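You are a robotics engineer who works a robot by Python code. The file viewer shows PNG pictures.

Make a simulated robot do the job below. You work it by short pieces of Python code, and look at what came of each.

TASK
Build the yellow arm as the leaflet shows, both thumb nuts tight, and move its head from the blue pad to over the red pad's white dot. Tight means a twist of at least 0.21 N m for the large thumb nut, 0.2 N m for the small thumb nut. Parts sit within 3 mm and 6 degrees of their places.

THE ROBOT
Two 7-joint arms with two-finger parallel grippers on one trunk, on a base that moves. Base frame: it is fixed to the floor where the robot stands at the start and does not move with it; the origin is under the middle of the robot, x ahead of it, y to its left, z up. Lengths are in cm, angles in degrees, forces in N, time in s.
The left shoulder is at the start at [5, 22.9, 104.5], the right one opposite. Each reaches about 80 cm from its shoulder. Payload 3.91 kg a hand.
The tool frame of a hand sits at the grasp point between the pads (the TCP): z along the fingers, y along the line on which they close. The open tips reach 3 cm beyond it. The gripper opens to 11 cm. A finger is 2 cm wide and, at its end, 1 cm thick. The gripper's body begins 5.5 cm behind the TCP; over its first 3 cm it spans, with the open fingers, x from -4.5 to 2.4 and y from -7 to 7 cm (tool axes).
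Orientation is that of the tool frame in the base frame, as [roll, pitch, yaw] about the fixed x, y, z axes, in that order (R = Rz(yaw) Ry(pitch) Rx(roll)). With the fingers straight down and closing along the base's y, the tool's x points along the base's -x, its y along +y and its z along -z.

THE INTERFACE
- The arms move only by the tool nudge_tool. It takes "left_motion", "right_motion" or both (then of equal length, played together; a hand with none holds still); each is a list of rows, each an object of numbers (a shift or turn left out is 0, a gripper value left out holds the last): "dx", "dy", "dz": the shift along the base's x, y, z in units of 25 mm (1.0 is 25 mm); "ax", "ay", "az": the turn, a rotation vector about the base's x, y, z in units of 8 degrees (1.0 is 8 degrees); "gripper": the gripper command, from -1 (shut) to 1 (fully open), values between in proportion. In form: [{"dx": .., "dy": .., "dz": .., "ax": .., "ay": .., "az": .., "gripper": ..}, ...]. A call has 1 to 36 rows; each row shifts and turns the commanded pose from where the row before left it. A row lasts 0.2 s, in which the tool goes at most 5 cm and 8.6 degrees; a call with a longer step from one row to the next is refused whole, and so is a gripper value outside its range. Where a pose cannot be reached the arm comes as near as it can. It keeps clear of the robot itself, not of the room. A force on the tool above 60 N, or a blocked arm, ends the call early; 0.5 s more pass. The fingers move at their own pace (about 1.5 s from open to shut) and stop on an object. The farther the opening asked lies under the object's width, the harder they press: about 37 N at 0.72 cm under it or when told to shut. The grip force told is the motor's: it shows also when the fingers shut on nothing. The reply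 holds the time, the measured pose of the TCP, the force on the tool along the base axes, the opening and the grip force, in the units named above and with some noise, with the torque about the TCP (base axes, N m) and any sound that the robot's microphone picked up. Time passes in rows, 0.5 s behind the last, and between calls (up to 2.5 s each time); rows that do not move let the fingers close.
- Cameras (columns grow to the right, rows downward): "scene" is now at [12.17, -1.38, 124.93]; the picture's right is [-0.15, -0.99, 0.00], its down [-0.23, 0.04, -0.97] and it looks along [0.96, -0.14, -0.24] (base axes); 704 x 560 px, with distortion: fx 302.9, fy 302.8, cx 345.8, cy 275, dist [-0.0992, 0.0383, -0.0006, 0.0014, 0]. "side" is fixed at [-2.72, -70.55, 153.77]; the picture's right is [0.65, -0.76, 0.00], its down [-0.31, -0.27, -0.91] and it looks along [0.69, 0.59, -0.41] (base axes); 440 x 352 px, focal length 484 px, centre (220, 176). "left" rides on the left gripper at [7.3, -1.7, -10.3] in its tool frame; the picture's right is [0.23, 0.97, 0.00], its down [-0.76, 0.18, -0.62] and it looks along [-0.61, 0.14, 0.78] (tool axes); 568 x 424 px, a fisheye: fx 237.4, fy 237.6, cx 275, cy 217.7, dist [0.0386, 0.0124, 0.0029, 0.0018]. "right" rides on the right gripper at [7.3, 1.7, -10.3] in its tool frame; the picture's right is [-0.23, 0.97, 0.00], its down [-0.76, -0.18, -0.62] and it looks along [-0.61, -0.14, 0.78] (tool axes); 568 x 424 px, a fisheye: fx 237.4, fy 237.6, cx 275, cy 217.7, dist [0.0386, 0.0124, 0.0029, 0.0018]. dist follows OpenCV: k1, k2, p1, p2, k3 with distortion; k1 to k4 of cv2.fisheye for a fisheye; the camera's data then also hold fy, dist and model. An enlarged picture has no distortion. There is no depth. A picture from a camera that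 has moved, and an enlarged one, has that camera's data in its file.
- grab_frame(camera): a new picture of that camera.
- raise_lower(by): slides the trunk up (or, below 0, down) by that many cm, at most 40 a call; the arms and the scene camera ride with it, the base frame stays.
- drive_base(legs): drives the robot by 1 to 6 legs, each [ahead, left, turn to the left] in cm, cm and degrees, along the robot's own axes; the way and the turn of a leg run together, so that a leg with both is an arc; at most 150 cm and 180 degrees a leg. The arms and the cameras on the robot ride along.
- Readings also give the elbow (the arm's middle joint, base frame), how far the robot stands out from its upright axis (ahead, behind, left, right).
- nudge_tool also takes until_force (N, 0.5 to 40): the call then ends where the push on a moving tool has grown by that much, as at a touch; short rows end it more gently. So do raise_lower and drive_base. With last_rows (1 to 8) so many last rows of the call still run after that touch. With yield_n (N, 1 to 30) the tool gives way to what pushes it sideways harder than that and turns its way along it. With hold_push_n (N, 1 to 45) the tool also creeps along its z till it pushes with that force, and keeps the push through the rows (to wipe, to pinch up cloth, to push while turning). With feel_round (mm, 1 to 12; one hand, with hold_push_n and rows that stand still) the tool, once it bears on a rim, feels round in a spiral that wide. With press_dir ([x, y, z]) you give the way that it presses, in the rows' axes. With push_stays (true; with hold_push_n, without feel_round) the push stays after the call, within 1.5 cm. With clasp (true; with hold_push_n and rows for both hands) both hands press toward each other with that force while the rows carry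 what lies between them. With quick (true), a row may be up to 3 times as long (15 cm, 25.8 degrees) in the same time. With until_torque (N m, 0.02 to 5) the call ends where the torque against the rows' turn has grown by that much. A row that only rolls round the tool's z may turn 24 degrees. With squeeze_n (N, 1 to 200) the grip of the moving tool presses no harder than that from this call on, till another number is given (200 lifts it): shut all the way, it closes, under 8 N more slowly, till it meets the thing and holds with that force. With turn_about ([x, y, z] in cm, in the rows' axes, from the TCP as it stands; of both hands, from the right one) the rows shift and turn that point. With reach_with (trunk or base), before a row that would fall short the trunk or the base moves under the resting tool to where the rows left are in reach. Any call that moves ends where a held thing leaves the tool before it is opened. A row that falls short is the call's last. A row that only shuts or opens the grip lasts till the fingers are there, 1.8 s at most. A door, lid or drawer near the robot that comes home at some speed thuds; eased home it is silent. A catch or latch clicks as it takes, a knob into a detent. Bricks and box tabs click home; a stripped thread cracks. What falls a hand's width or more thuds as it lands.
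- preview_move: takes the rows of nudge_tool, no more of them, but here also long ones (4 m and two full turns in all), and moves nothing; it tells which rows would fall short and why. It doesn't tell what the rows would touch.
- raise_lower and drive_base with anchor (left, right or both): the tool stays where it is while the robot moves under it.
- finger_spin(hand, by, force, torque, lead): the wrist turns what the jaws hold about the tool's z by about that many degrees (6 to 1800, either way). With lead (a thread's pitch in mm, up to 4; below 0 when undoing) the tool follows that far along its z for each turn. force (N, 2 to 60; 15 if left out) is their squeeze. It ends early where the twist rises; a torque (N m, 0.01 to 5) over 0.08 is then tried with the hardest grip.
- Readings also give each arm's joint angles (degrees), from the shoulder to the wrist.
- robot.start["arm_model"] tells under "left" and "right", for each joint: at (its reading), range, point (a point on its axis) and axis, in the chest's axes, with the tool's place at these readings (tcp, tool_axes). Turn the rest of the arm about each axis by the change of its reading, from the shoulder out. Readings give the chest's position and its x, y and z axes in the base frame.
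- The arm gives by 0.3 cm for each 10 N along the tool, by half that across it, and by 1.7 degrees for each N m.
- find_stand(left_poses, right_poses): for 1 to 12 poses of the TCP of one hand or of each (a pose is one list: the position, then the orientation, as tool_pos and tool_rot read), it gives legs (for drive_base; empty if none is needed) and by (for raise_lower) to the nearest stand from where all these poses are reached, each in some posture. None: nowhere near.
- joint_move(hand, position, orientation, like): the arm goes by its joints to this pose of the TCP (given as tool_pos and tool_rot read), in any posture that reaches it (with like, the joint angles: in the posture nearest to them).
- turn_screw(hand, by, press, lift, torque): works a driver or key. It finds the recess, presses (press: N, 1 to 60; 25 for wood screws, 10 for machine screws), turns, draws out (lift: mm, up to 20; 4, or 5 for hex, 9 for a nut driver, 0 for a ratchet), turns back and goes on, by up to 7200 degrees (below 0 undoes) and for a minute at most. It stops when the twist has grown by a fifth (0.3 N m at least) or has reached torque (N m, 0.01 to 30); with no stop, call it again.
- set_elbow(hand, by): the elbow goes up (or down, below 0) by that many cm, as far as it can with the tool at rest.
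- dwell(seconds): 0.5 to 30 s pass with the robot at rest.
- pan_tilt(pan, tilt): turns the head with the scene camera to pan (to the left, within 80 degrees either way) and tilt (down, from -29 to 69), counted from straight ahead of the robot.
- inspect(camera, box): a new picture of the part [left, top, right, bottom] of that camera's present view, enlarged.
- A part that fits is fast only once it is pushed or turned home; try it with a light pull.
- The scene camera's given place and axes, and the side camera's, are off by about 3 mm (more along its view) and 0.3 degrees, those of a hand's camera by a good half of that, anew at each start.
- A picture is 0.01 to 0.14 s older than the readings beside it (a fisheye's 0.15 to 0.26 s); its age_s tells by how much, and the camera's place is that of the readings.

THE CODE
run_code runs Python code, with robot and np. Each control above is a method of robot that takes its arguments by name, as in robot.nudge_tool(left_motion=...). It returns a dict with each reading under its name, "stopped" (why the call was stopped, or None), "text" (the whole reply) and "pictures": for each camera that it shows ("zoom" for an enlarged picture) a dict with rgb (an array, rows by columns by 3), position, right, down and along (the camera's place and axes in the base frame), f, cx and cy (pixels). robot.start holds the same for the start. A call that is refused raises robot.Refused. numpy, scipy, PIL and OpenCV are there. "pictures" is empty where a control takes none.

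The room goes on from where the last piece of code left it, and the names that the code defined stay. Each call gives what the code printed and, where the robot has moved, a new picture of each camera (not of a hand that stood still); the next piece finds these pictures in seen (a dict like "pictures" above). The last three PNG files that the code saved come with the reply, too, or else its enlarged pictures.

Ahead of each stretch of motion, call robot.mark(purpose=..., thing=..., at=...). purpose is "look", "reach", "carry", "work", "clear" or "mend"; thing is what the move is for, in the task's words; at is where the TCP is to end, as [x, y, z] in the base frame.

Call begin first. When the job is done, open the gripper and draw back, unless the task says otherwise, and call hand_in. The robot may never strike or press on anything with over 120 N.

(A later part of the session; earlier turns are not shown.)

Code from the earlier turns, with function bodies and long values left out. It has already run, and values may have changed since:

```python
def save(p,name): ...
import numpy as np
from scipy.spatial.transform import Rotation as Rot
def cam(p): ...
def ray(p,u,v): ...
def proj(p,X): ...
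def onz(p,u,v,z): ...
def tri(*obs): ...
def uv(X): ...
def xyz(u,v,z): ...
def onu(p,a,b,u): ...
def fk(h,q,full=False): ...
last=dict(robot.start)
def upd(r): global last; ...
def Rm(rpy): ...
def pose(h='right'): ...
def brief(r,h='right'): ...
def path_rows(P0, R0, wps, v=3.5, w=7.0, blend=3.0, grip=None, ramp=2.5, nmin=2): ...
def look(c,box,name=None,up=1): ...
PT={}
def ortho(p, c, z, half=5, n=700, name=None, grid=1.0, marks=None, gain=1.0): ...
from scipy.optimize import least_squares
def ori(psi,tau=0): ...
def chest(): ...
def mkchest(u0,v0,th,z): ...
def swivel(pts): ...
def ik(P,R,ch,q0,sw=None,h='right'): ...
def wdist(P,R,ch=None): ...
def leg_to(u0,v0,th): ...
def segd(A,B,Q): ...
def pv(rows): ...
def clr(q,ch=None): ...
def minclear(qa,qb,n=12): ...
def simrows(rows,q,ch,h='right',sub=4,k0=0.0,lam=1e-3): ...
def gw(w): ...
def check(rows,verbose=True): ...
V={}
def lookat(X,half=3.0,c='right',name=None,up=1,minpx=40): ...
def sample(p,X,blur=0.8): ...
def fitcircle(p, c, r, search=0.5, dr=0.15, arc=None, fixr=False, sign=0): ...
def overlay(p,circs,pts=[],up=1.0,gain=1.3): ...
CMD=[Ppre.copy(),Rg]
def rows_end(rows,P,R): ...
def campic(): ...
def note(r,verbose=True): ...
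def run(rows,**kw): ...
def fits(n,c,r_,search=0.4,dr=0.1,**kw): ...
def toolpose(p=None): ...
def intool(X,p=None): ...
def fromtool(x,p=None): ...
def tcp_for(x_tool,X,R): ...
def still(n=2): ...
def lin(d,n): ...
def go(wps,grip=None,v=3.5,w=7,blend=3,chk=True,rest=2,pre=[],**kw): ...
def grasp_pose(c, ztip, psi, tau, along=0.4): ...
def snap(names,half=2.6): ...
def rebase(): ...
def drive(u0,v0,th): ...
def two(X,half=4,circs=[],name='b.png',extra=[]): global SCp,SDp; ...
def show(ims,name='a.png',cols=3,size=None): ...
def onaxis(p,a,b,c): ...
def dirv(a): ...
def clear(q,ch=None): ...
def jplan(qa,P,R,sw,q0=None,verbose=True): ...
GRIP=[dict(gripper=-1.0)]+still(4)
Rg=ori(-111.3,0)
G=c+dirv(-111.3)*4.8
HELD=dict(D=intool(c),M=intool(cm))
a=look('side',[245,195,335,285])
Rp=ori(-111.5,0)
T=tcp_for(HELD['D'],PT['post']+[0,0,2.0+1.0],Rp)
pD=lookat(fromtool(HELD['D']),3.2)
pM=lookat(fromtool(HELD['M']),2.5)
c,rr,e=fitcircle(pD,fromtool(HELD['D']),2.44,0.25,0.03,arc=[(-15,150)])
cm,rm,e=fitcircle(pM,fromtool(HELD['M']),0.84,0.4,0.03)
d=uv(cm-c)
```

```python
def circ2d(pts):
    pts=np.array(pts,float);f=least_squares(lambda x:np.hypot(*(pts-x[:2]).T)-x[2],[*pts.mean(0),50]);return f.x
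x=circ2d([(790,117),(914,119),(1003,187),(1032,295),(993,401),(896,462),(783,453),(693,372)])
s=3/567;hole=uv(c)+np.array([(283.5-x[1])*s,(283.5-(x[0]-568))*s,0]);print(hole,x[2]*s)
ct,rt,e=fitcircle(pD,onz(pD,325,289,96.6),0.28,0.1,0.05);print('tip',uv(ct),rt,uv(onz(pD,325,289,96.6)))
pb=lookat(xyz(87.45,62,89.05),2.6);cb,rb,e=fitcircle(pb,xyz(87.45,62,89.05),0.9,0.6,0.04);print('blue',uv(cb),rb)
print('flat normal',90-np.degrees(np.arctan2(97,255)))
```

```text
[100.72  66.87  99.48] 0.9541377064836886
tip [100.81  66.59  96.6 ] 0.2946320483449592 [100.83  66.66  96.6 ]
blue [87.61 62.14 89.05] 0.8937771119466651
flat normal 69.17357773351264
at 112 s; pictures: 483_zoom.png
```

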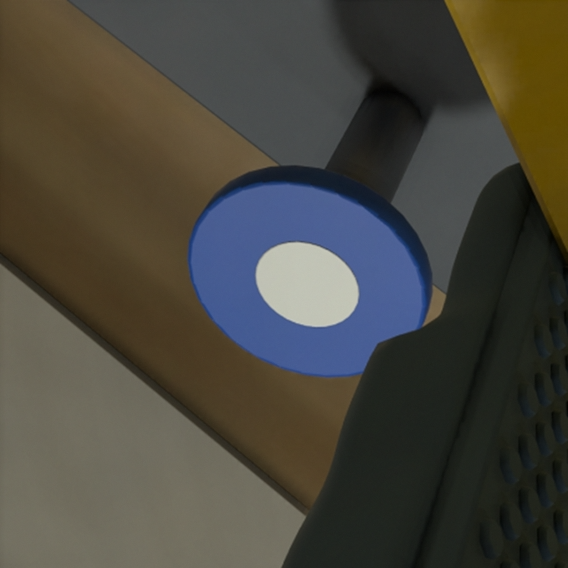

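```python
HELD['D']=intool(xyz(*hole))
Rp=ori(-111.8,0)
T=tcp_for(HELD['D'],xyz(100.83,66.65,97.25),Rp)
r=go([(T+[0,0,1.3],Rp),(T,Rp)],v=1.0,chk=False)
rebase()
pD=lookat(fromtool(HELD['D']),1.6)
h=fromtool(HELD['D']);ct,rt,e=fitcircle(pD,xyz(100.83,66.65,96.6),0.26,0.25,0.03);print('hole',uv(h),'tip',uv(ct),rt)
show([overlay(pD,[(h,0.954),(ct,rt)],gain=1.8,up=1.3),ortho(pD,h,94.85,1.5,700,grid=0.25,gain=1.8)])
```

```text
t 113.1 uv [99.05 62.04 98.48] meas-cmd [-0.02 -0.16  0.02] rot err [ 0.  0. -0.] cam-cmd(tool) [  7.12   1.77 -10.26] F [-0.63  0.05 -1.9 ] M [ 0.03 -0.    0.02] w 4.56 gf 36.9
   q [64.6, 76.1, -61.6, 55.9, -96.8, 89.7, -14.9] elbow [ 79.57  39.16 117.72] chest z 121.07 stopped: None
hole [100.83  66.48  97.23] tip [100.83  66.57  96.6 ] 0.29633772330179375
at 113 s; pictures: scene, right, side, a.png
```

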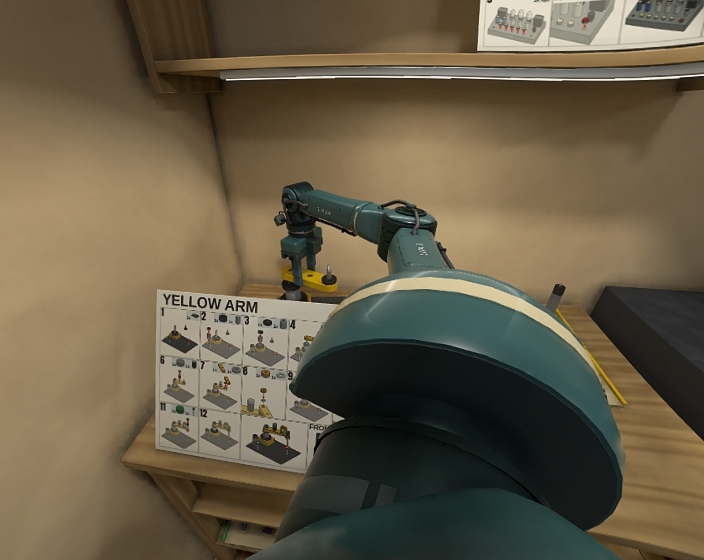

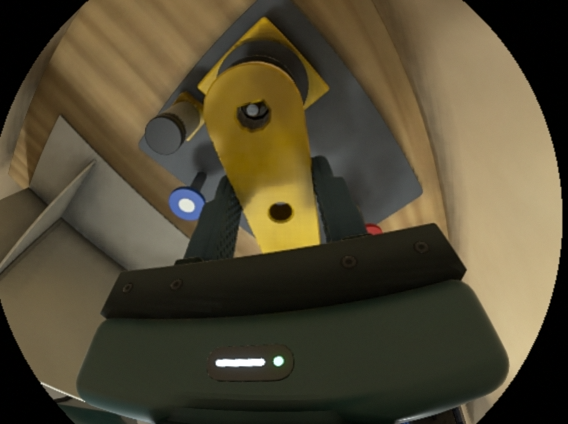

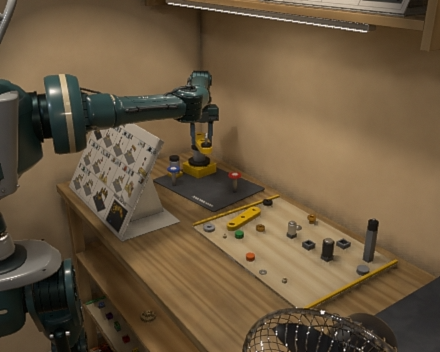

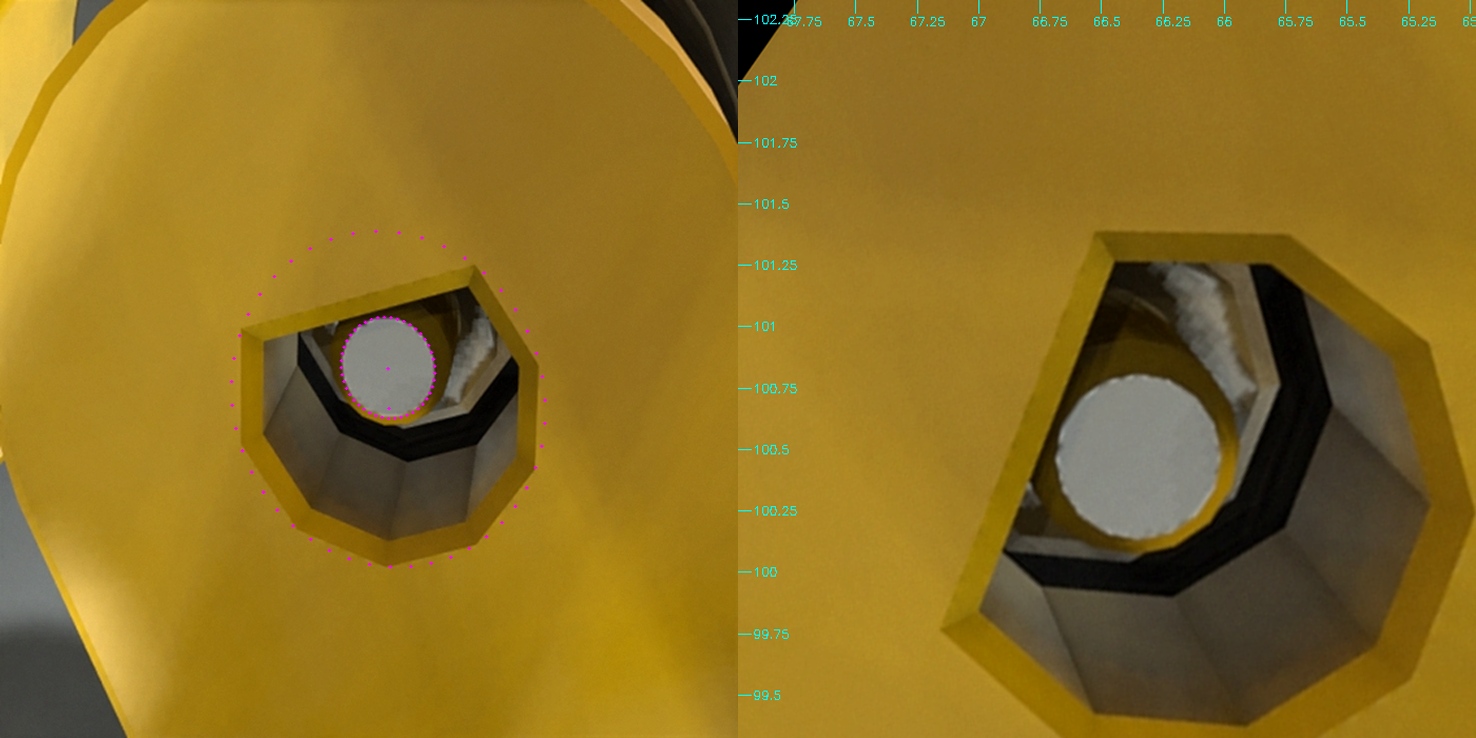

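```python
rows=lin(xyz(0,0.07,-0.3),1)+lin([0,0,-2.2],10)+still(1)
r=run(rows,until_force=9)
h=fromtool(HELD['D']);print('hole',uv(h))
pD=lookat(h,2,name='a.png');two(h,5)
```

```text
t 115.8 uv [99.1  62.06 96.29] meas-cmd [ 0.02 -0.03  0.35] rot err [-0.09  0.04 -0.  ] cam-cmd(tool) [  7.26   1.61 -10.66] F [0.1  0.44 6.2 ] M [ 0.17 -0.01  0.07] w 4.56 gf 36.5
   q [62.1, 75.2, -62.1, 54.6, -96.0, 86.8, -15.3] elbow [ 79.22  39.32 117.47] chest z 120.9 stopped: None
   >> heard: snap
hole [100.74  66.51  95.12]
at 116 s; pictures: scene, right, side, a.png, b.png
```

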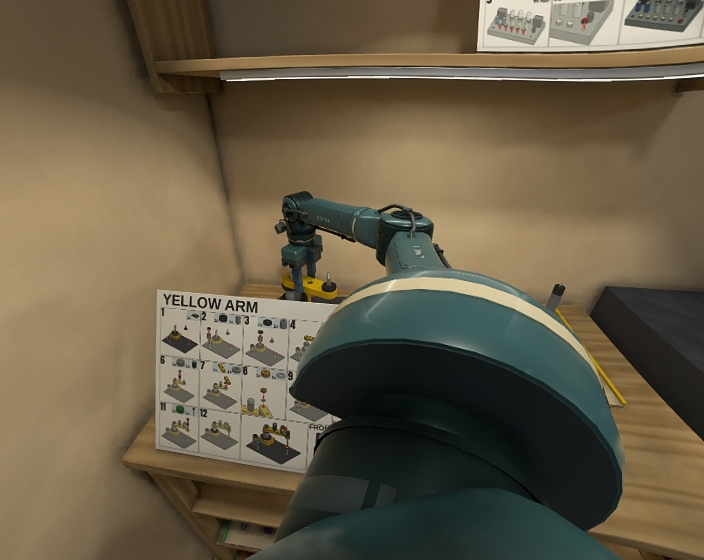

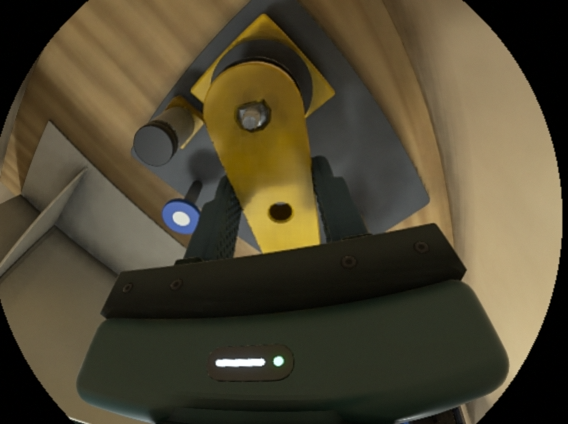

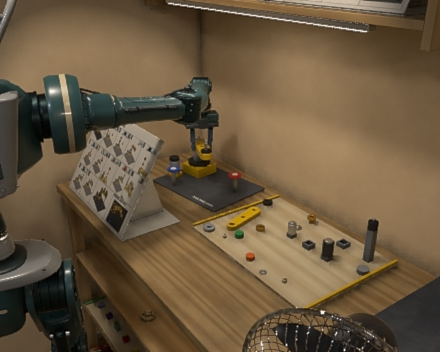

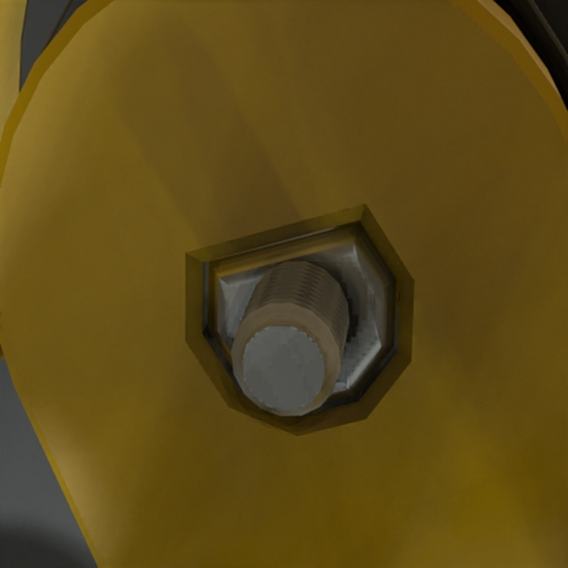

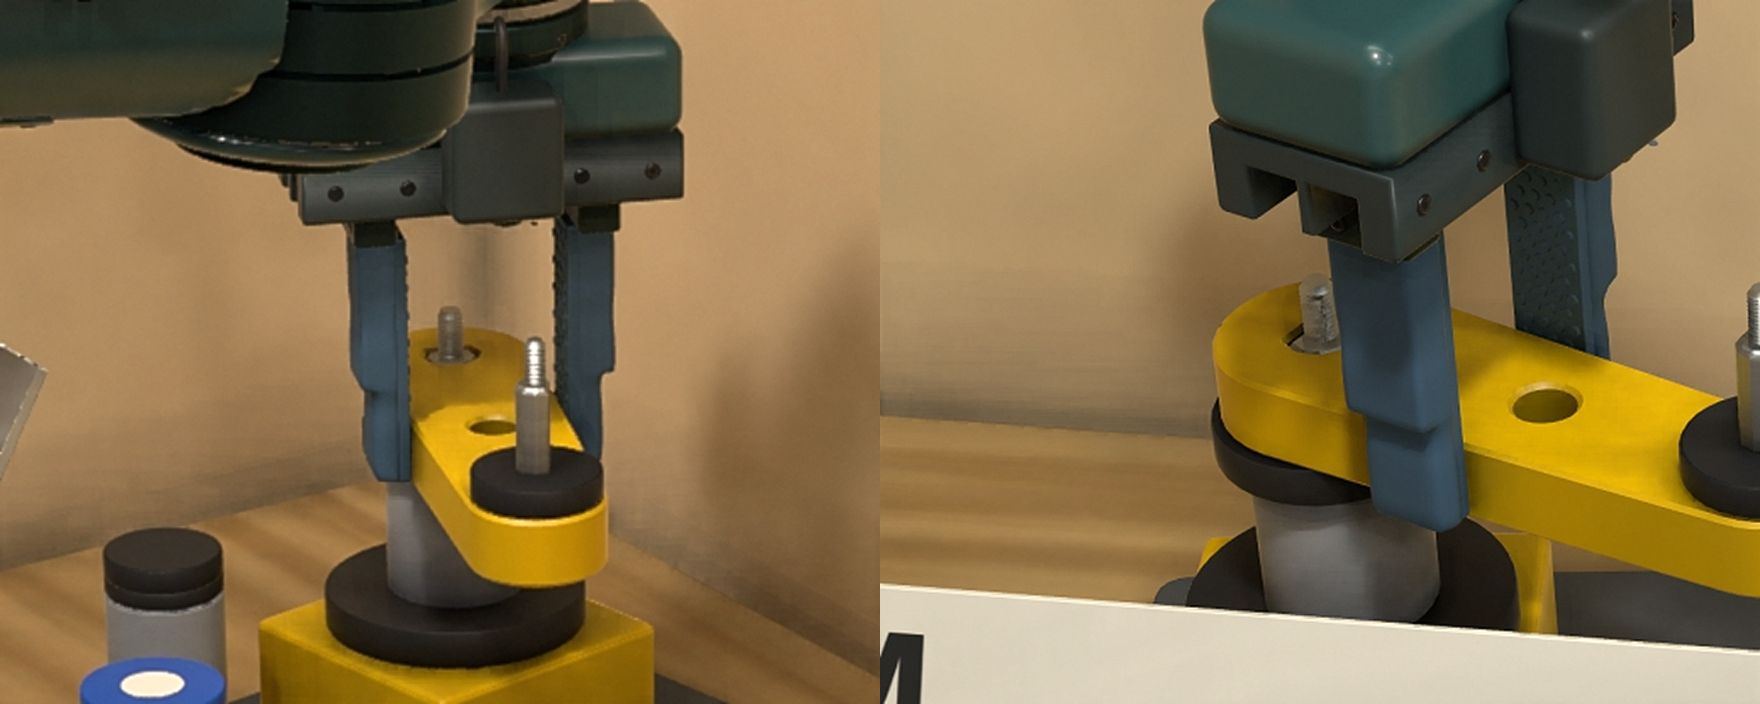

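```python
PT['washB']=xyz(102.1,16.85,83.0);PT['l1Dset']=h.copy();PT['l1Mset']=fromtool(HELD['M'])
Rg=ori(-25,0);G=PT['washB'].copy();G[2]=85.85
robot.mark(purpose='clear',thing='long yellow link',at=list(CMD[0]+[0,0,8]))
r=go([(CMD[0]+[0,0,5],None),(xyz(101,57,105),ori(-100,0))],pre=[dict(gripper=gw(6.3))]+still(2),blend=3,rest=0)
robot.mark(purpose='reach',thing='large washer',at=list(G))
r=go([(xyz(102,40,102),ori(-65,0)),(G+xyz(0,2,9),ori(-28,0)),(G+[0,0,4],Rg)],grip=gw(3.9),blend=4)
rebase()
V['washB']=[lookat(PT['washB'],2.2)]
show(fits('washB',PT['washB'],1.38,0.5,0.05))
```

```text
rows 9 clear {'leaf': 3.5, 'wall': 5.9, 'left': 14.4, 'shelf': 10.1} maxerr 0.0 q end [ 71.  82. -59.  56. -99.  99. -32.]
preview: every row is in reach
t 118.6 uv [101.08  57.11 105.09] meas-cmd [0.08 0.11 0.09] rot err [-0.21 -0.06 -0.1 ] cam-cmd(tool) [  7.27   1.72 -10.43] F [0.24 0.27 0.4 ] M [ 0.   -0.01  0.01] w 6.27 gf 0.1
   q [70.4, 82.0, -58.3, 56.3, -99.3, 98.9, -32.1] elbow [ 79.43  36.78 120.11] chest z 120.89 stopped: None
rows 18 clear {'leaf': 6.5, 'wall': 5.3, 'left': 18.6, 'shelf': 10.4} maxerr 0.0 q end [  91.  113. -127.   39.  -61.   67. -159.]
preview: every row is in reach
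t 122.3 uv [102.06  16.9   89.91] meas-cmd [-0.04  0.05  0.06] rot err [-0.27 -0.1  -0.1 ] cam-cmd(tool) [  7.16   1.76 -10.43] F [-0.02  0.1  -0.1 ] M [0.02 0.   0.01] w 3.88 gf 0.0
   q [91.0, 112.5, -128.1, 39.0, -60.0, 67.3, -159.3] elbow [ 74.36  20.71 119.45] chest z 120.9 stopped: None
  washB [102.1   16.61  83.  ] 1.396 0.004
at 122 s; pictures: scene, right, side, a.png
```

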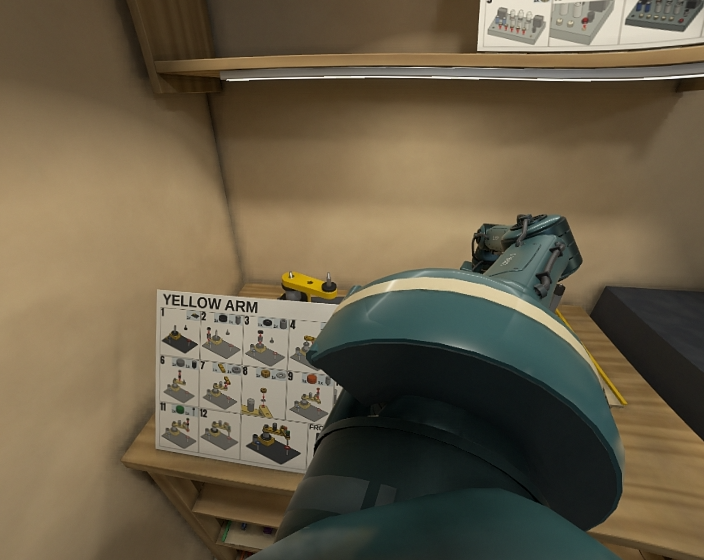

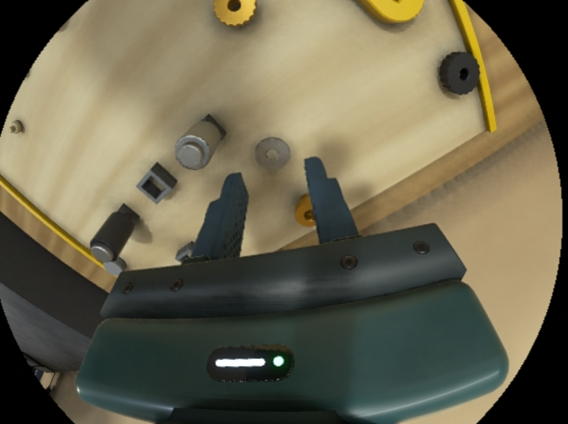

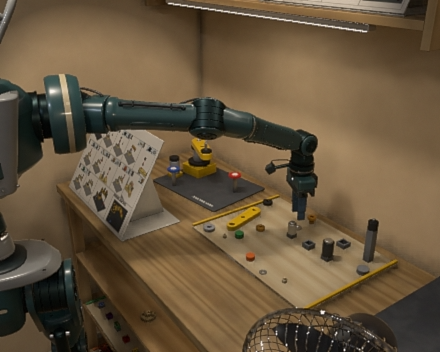

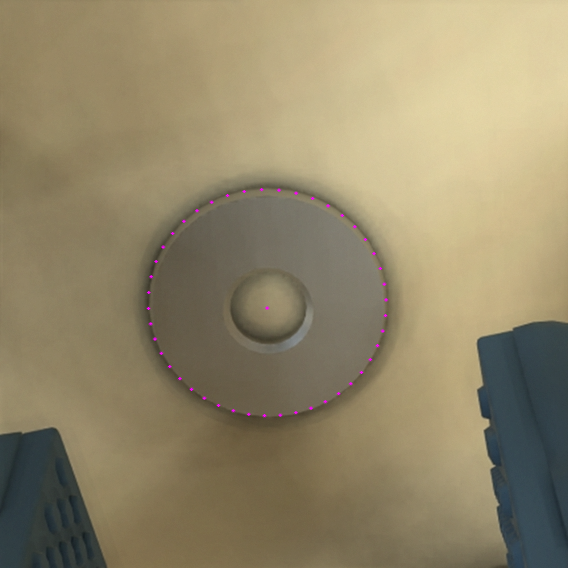

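```python
PT['washB']=xyz(102.1,16.61,83.0)
G=PT['washB'].copy();G[2]=86.35
rows=path_rows(CMD[0],CMD[1],[(G+[0,0,2],Rg),(G,Rg)],v=1.6,blend=1)
r=run(rows)
r=run(lin([0,0,-1.0],10),until_force=2.5)
print('tool',uv(toolpose()[0]))
p=lookat(PT['washB'],2.6);c,rr,e=fitcircle(p,PT['washB'],1.39,0.4,0.05);print(uv(c),rr,intool(c))
show([overlay(p,[(c,rr)],up=1.5)])
```

```text
t 123.7 uv [101.93  16.81  86.21] meas-cmd [-0.17  0.2  -0.14] rot err [-0.31  0.04 -0.2 ] cam-cmd(tool) [  7.53   1.75 -10.17] F [-0.73 -0.8  -0.2 ] M [ 0.03 -0.03  0.02] w 3.88 gf 0.0
   q [107.2, 112.8, -137.5, 34.0, -66.9, 67.2, -160.5] elbow [ 74.24  21.48 116.07] chest z 120.74 stopped: None
t 125.4 uv [101.98  16.64  85.9 ] meas-cmd [-0.12  0.03  0.55] rot err [-0.27 -0.1  -0.2 ] cam-cmd(tool) [  7.33   1.64 -10.93] F [-0.39 -0.1   0.4 ] M [ 0.04 -0.04  0.  ] w 3.88 gf 0.0
   q [113.6, 114.2, -135.4, 32.6, -75.1, 69.3, -160.3] elbow [ 74.21  21.54 115.09] chest z 120.8 stopped: stopped in row 6 (right hand): the force on the tool changed by as much as was asked; the commanded pose now lies on the row's line, as far along as the tool got
   >> stopped in row 6 (right hand): the force on the tool changed by as much as was asked; the commanded pose now lies on the row's line, as far along as the tool got
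tool [102.05  16.5   86.04]
[102.12  16.54  83.  ] 1.4120247772065713 [-0.04  0.08  3.04]
at 125 s; pictures: scene, right, side, a.png
```

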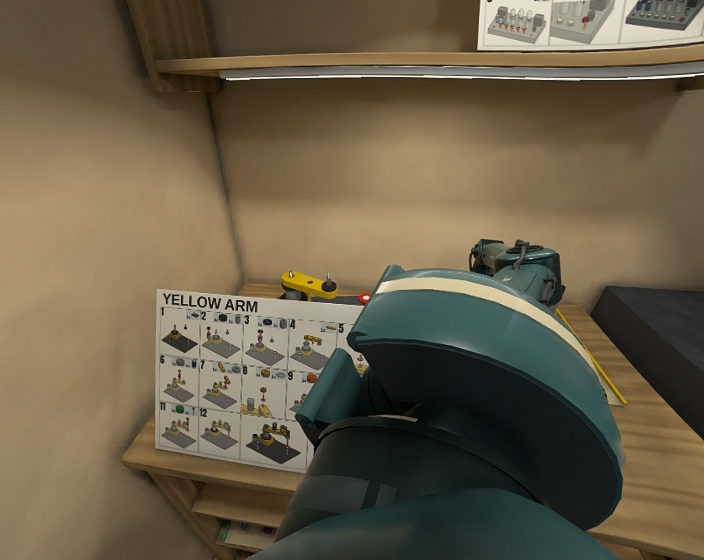

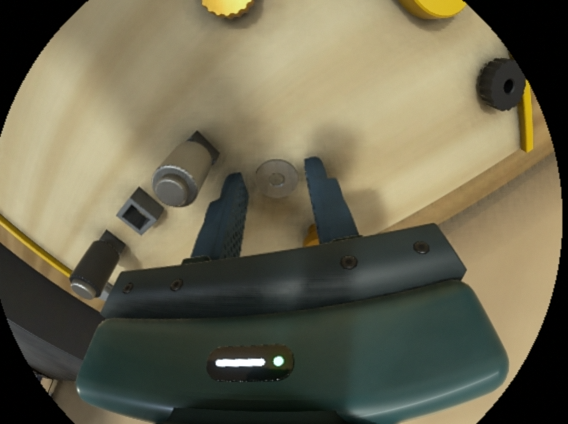

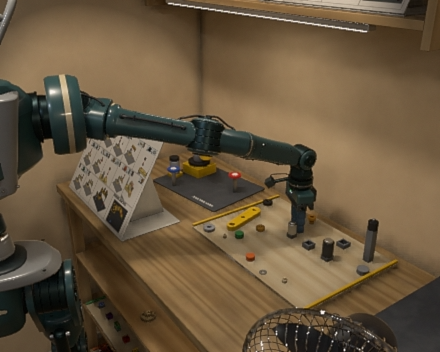

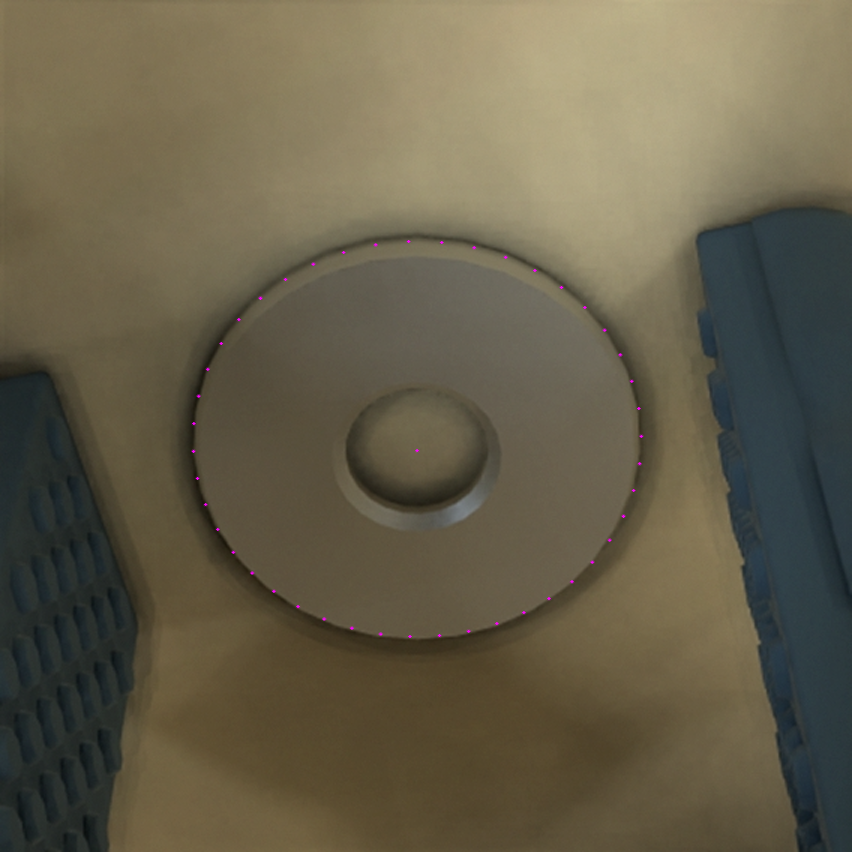

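```python
r=run(still(3)+[dict(gripper=-1.0)]+still(5),hold_push_n=2.0,squeeze_n=15)
rebase()
p0=lookat(PT['washB'],2.6);c0,rr0,e=fitcircle(p0,PT['washB'],1.39,0.4,0.05);print(uv(c0),rr0,intool(c0))
HELD=dict(top=intool(c0))
robot.mark(purpose='carry',thing='large washer',at=list(xyz(100.8,66.6,98.2)))
if last['right_width']>2.3:
    r=run(lin([0,0,0.3],1)+lin([0,0,1.8],2)+lin([0,0,0.3],1)+still(2));rebase()
p=lookat(fromtool(HELD['top']),2.6);c,rr,e=fitcircle(p,fromtool(HELD['top']),1.39,0.4,0.05);print(uv(c),rr,intool(c))
show([overlay(p0,[(c0,rr0)],up=1.3),overlay(p,[(c,rr)],up=1.3)])
```

```text
t 127.9 uv [101.98  16.64  85.88] meas-cmd [ 0.   -0.01 -0.02] rot err [-0.04 -0.09 -0.1 ] cam-cmd(tool) [  7.28   1.68 -10.25] F [ 0.34 -0.12  2.2 ] M [-0.03  0.03 -0.01] w 2.75 gf 13.3
   q [114.0, 114.2, -135.6, 32.2, -75.0, 69.4, -160.8] elbow [ 73.93  21.28 114.99] chest z 120.8 stopped: None
[101.95  16.63  83.  ] 1.3972460079198752 [0.05 0.   2.88]
t 129.2 uv [102.    16.77  88.26] meas-cmd [ 0.    0.16 -0.02] rot err [-0.04 -0.09 -0.1 ] cam-cmd(tool) [  7.35   1.66 -10.09] F [-0.39 -0.1  -0.2 ] M [-0.01 -0.03 -0.06] w 2.75 gf 12.8
   q [105.9, 115.7, -126.1, 37.4, -76.7, 71.4, -158.1] elbow [ 73.66  20.5  116.29] chest z 120.7 stopped: None
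[101.88  16.62  85.22] 1.4033101127968561 [0.06 0.   2.88]
at 129 s; pictures: scene, right, side, a.png
```

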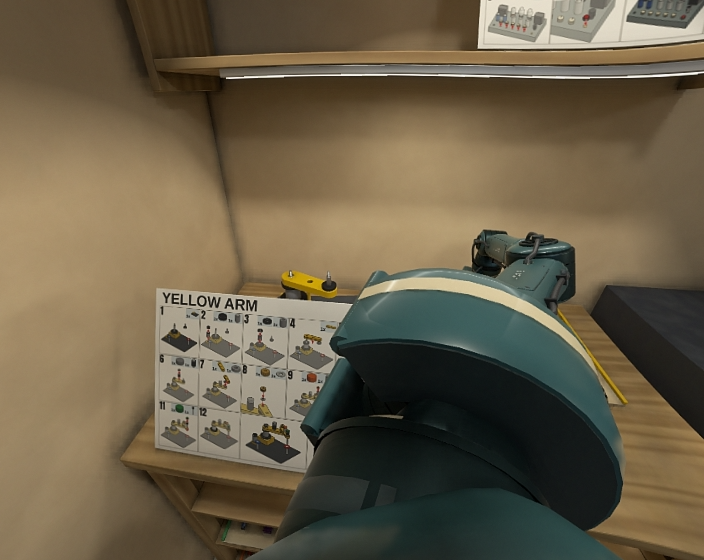

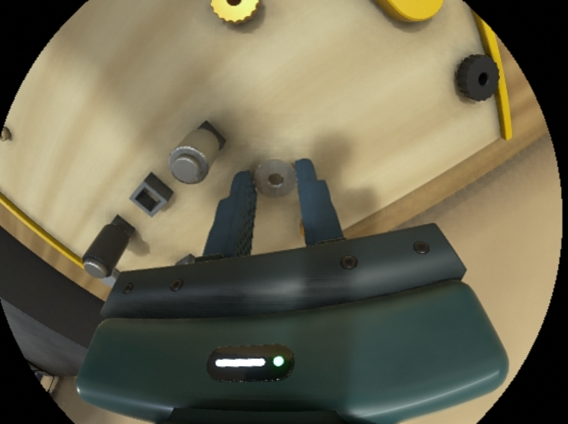

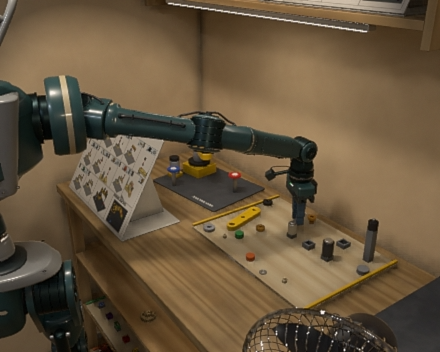

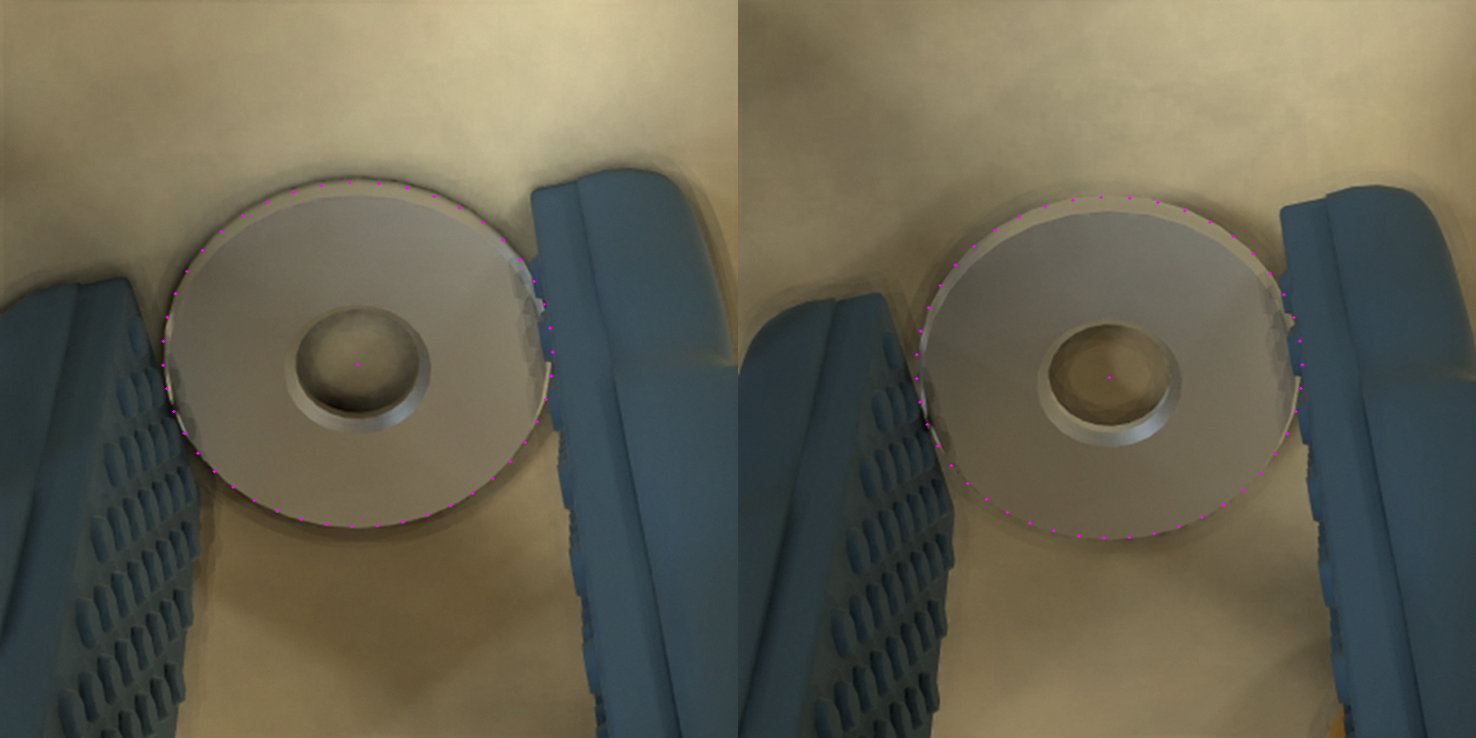

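```python
HELD=dict(top=np.array([0.05,0.0,2.89]))
Rp=ori(5,0);PT['post']=xyz(100.75,66.6,96.6)
T=tcp_for(HELD['top'],PT['post']+[0,0,0.65],Rp)
r=go([(CMD[0]+[0,0,6],None),(xyz(102,45,101.5),ori(-8,0)),(T+[0,0,1.8],Rp),(T,Rp)],blend=3,chk=3,v=3.0)
rebase();h=fromtool(HELD['top']);print('held',uv(h))
p=lookat(h,1.8);c,rr,e=fitcircle(p,h,1.39,0.2,0.05);print(uv(c),rr,intool(c))
show([overlay(p,[(c,rr)],up=1.5,gain=1.6)]);two(PT['post'],2.5)
```

```text
rows 25 clear {'leaf': 5.2, 'wall': 7.8, 'left': 11.2, 'shelf': 13.5} maxerr 0.0 q end [  85.   64.  -83.   36.  -93.   90. -138.]
preview: every row is in reach
t 134.3 uv [100.75  66.76 100.14] meas-cmd [-0.05  0.15  0.  ] rot err [ 0.03 -0.4  -0.3 ] cam-cmd(tool) [  7.32   1.9  -10.27] F [-1.29  0.6  -0.3 ] M [-0.04  0.02 -0.01] w 2.75 gf 12.7
   q [83.8, 64.3, -82.0, 36.4, -93.8, 89.0, -137.8] elbow [ 78.69  46.09 119.71] chest z 121.07 stopped: None
held [100.77  66.78  97.28]
[100.78  66.78  97.28] 1.3636411022927513 [ 0.04 -0.01  2.89]
at 134 s; pictures: scene, right, side, a.png, b.png
```

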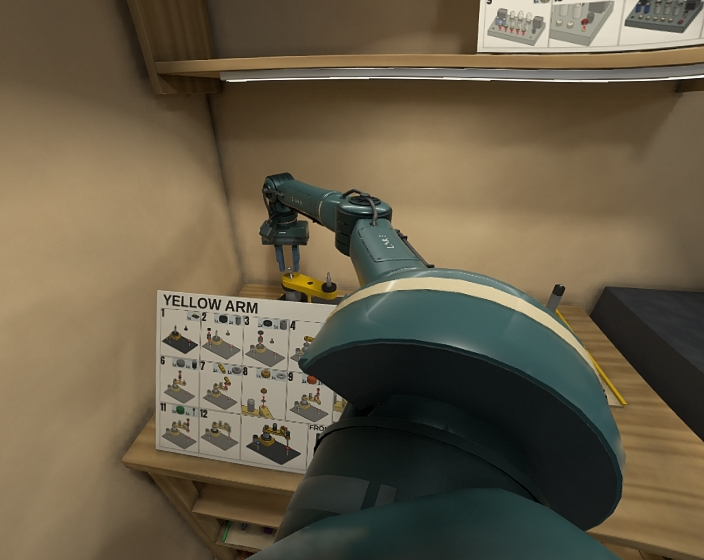

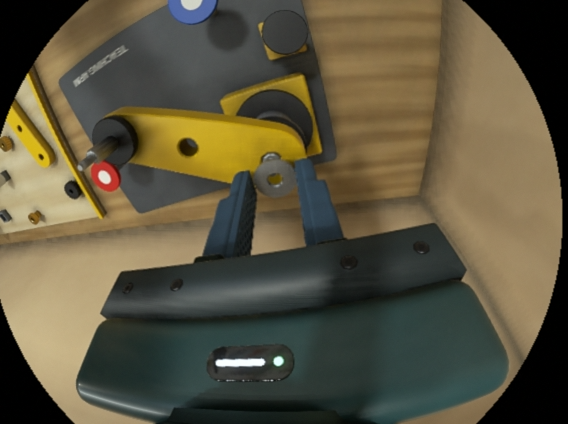

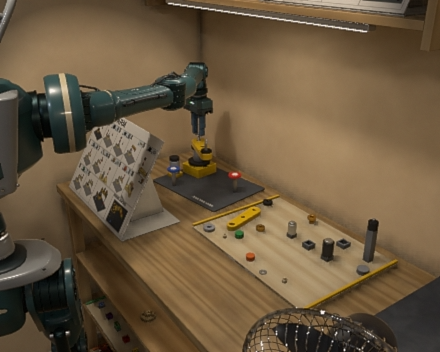

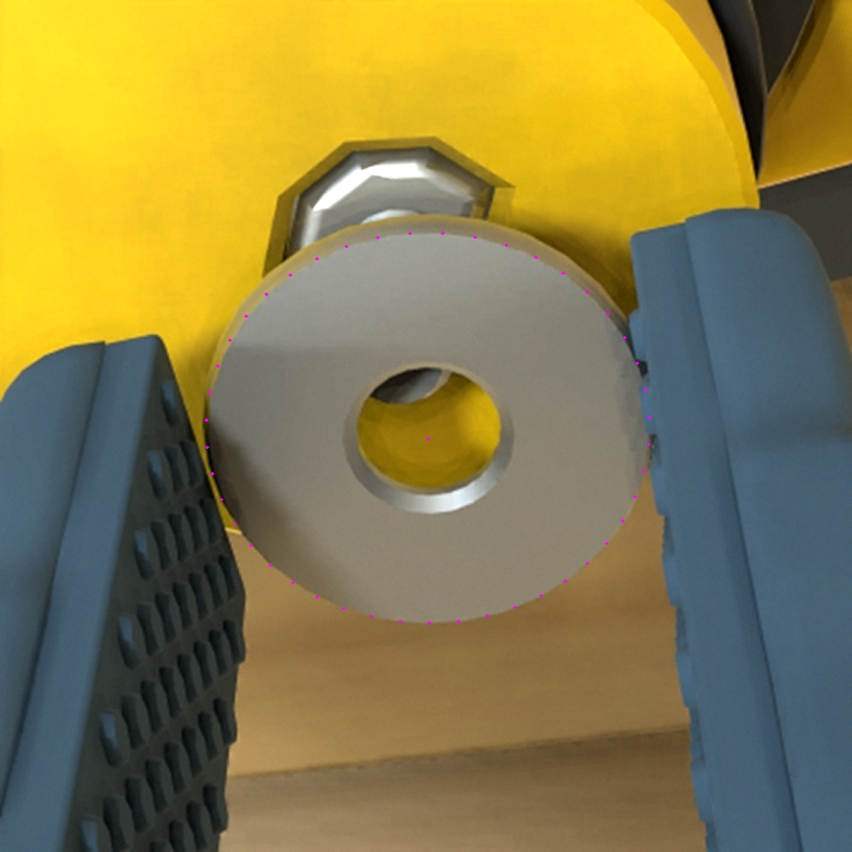

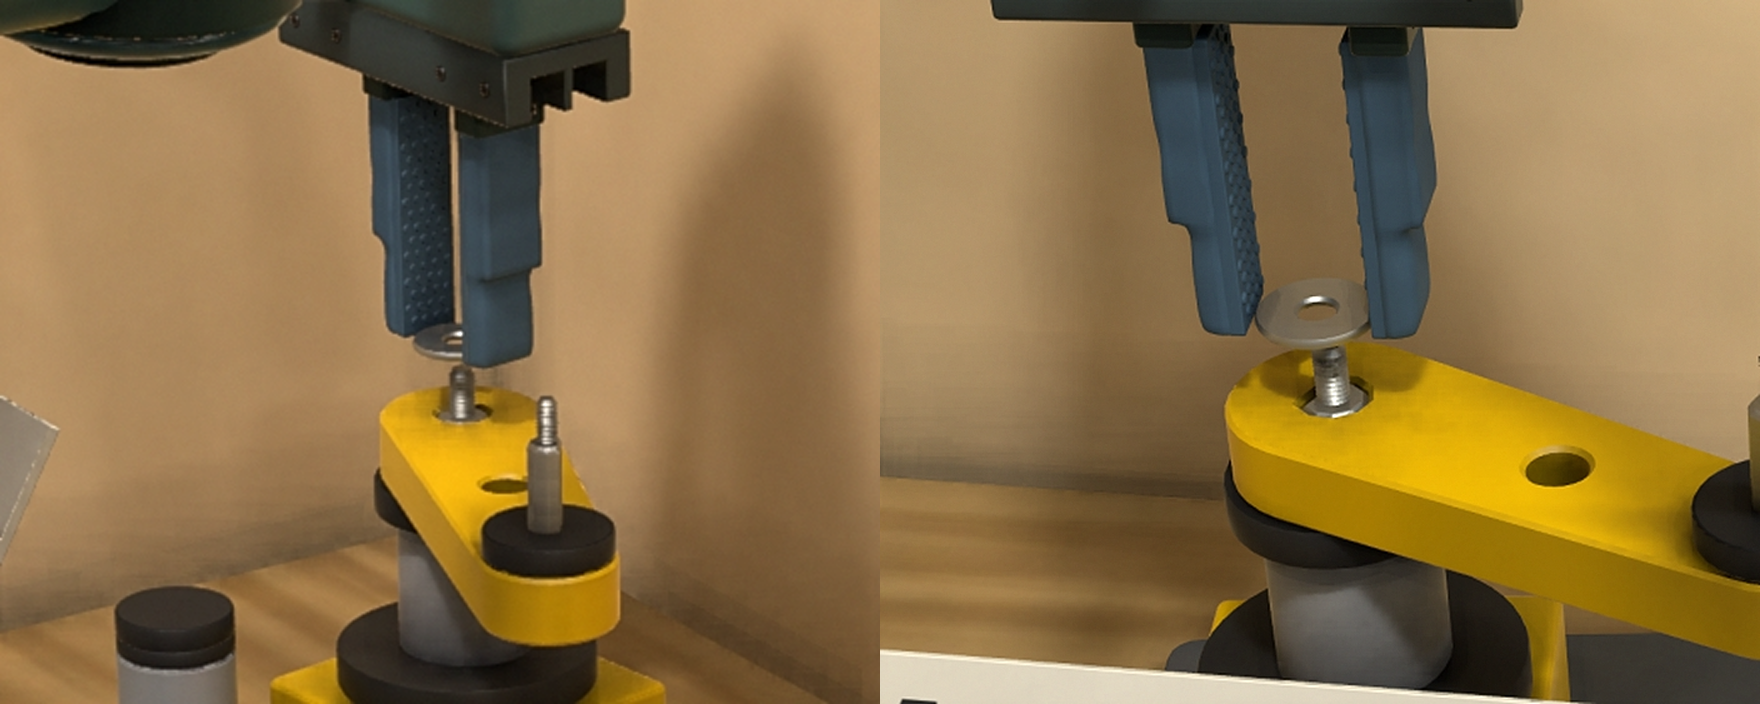

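```python
print('tip',uv(onz(p,402/1.5,368/1.5,96.6)))
ct,rt,e=fitcircle(p,onz(p,402/1.5,368/1.5,96.6),0.29,0.08,0.0,arc=[(-60,60)],fixr=True);print(uv(ct))
pts=[uv(onz(p,a/1.5,b/1.5,95.08))[:2] for a,b in [(263,275),(278,196),(344,142),(436,137),(515,187)]]
f=least_squares(lambda x:np.hypot(*(np.array(pts)-x).T)-0.945,[100.7,66.6]);print('D',f.x,f.fun, circ2d(pts))
ch_,rh,e=fitcircle(p,h+[0,0,0.08],0.52,0.15,0.03);print('hole',uv(ch_),rh)
pm=lookat(PT['l1Mset'],2);cm,rm,e=fitcircle(pm,[*PT['l1Mset'][:2],95.08],0.84,0.4,0.03);print('mid',uv(cm),rm,uv(cm-dirv(-111.5)*6.19))
V['studset']=[lookat(xyz(96.3,55.5,98.5),2.5,name='a.png',up=1.4)]
```

```text
tip [100.64  66.63  96.6 ]
[100.61  66.63  96.6 ]
D [100.66  66.61] [-0.    0.01 -0.   -0.01  0.01] [100.66  66.61   0.95]
hole [100.76  66.78  97.36] 0.5019115740810985
mid [98.43 60.84 95.08] 0.8076563646678462 [100.69  66.6   95.08]
at 134 s; pictures: a.png
```

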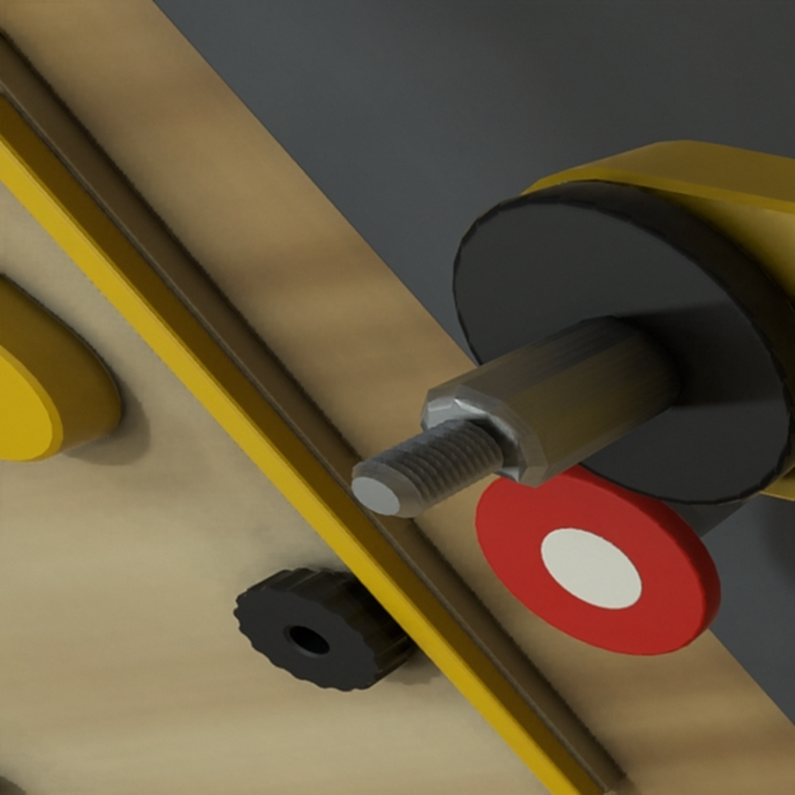

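```python
r=run(lin(xyz(-0.13,-0.16,-0.45),2)+still(2));rebase();h=fromtool(HELD['top']);print('held',uv(h))
p=lookat(h,1.2);ct,rt,e=fitcircle(p,xyz(100.64,66.62,96.6),0.29,0.25,0.0,fixr=True);print('tip',uv(ct))
show([overlay(p,[(ct,rt),(h+[0,0,0.08],0.52)],up=1.5,gain=1.6)])
```

```text
t 135.2 uv [100.55  66.59  99.88] meas-cmd [-0.12 -0.04  0.16] rot err [ 0.03 -0.4  -0.3 ] cam-cmd(tool) [  7.28   1.53 -10.42] F [-0.05 -1.04  0.1 ] M [-0.01  0.02 -0.02] w 2.75 gf 12.8
   q [83.1, 65.0, -82.0, 37.8, -93.4, 88.5, -137.1] elbow [ 78.62  45.4  119.46] chest z 121.07 stopped: None
held [100.7   66.47  97.01]
tip [100.73  66.46  96.6 ]
at 135 s; pictures: scene, right, side, a.png
```

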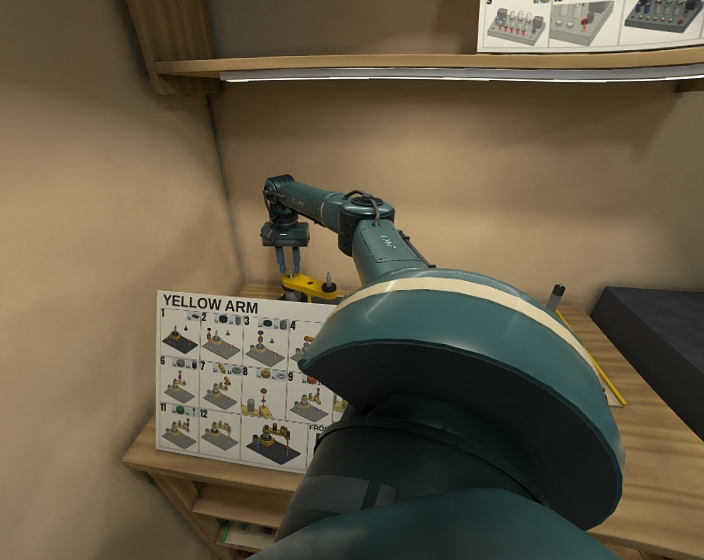

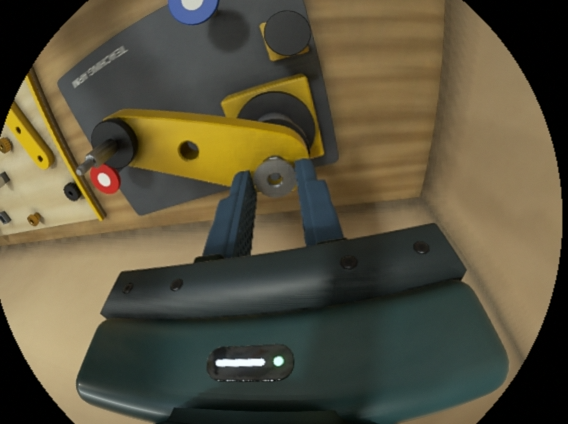

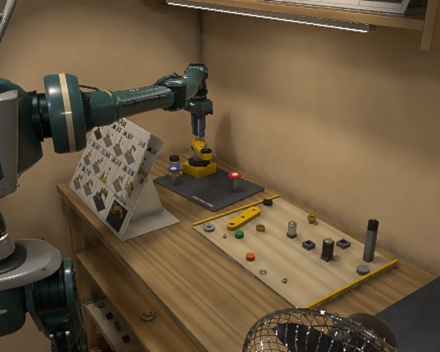

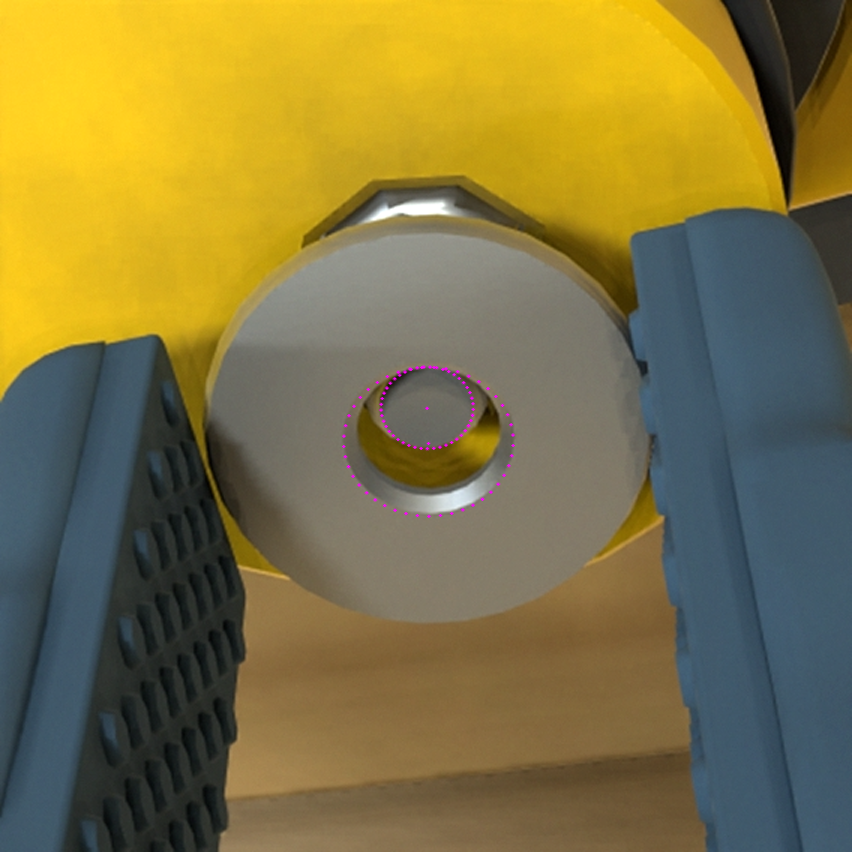

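```python
r=run(lin(xyz(0.02,0,-0.6),3)+lin([0,0,-1.0],4)+lin([0,0,-0.4],4)+still(1),until_force=2.5)
h=fromtool(HELD['top']);print('held',uv(h))
p=lookat(h,1.8,name='a.png',up=1.3);two(h,2.5)
```

```text
t 137.8 uv [100.69  66.52  98.08] meas-cmd [-0.07  0.06  0.18] rot err [ 0.03 -0.4  -0.3 ] cam-cmd(tool) [  7.44   1.8  -10.58] F [-0.46 -0.22 -0.7 ] M [0.   0.03 0.  ] w 2.75 gf 12.4
   q [80.8, 64.6, -81.9, 37.2, -92.5, 86.4, -137.4] elbow [ 78.79  45.9  119.37] chest z 121.07 stopped: stopped in row 10 (right hand): the force on the tool changed by as much as was asked; the commanded pose now lies on the row's line, as far along as the tool got
   >> stopped in row 10 (right hand): the force on the tool changed by as much as was asked; the commanded pose now lies on the row's line, as far along as the tool got
held [100.61  66.54  95.35]
at 138 s; pictures: scene, right, side, a.png, b.png
```

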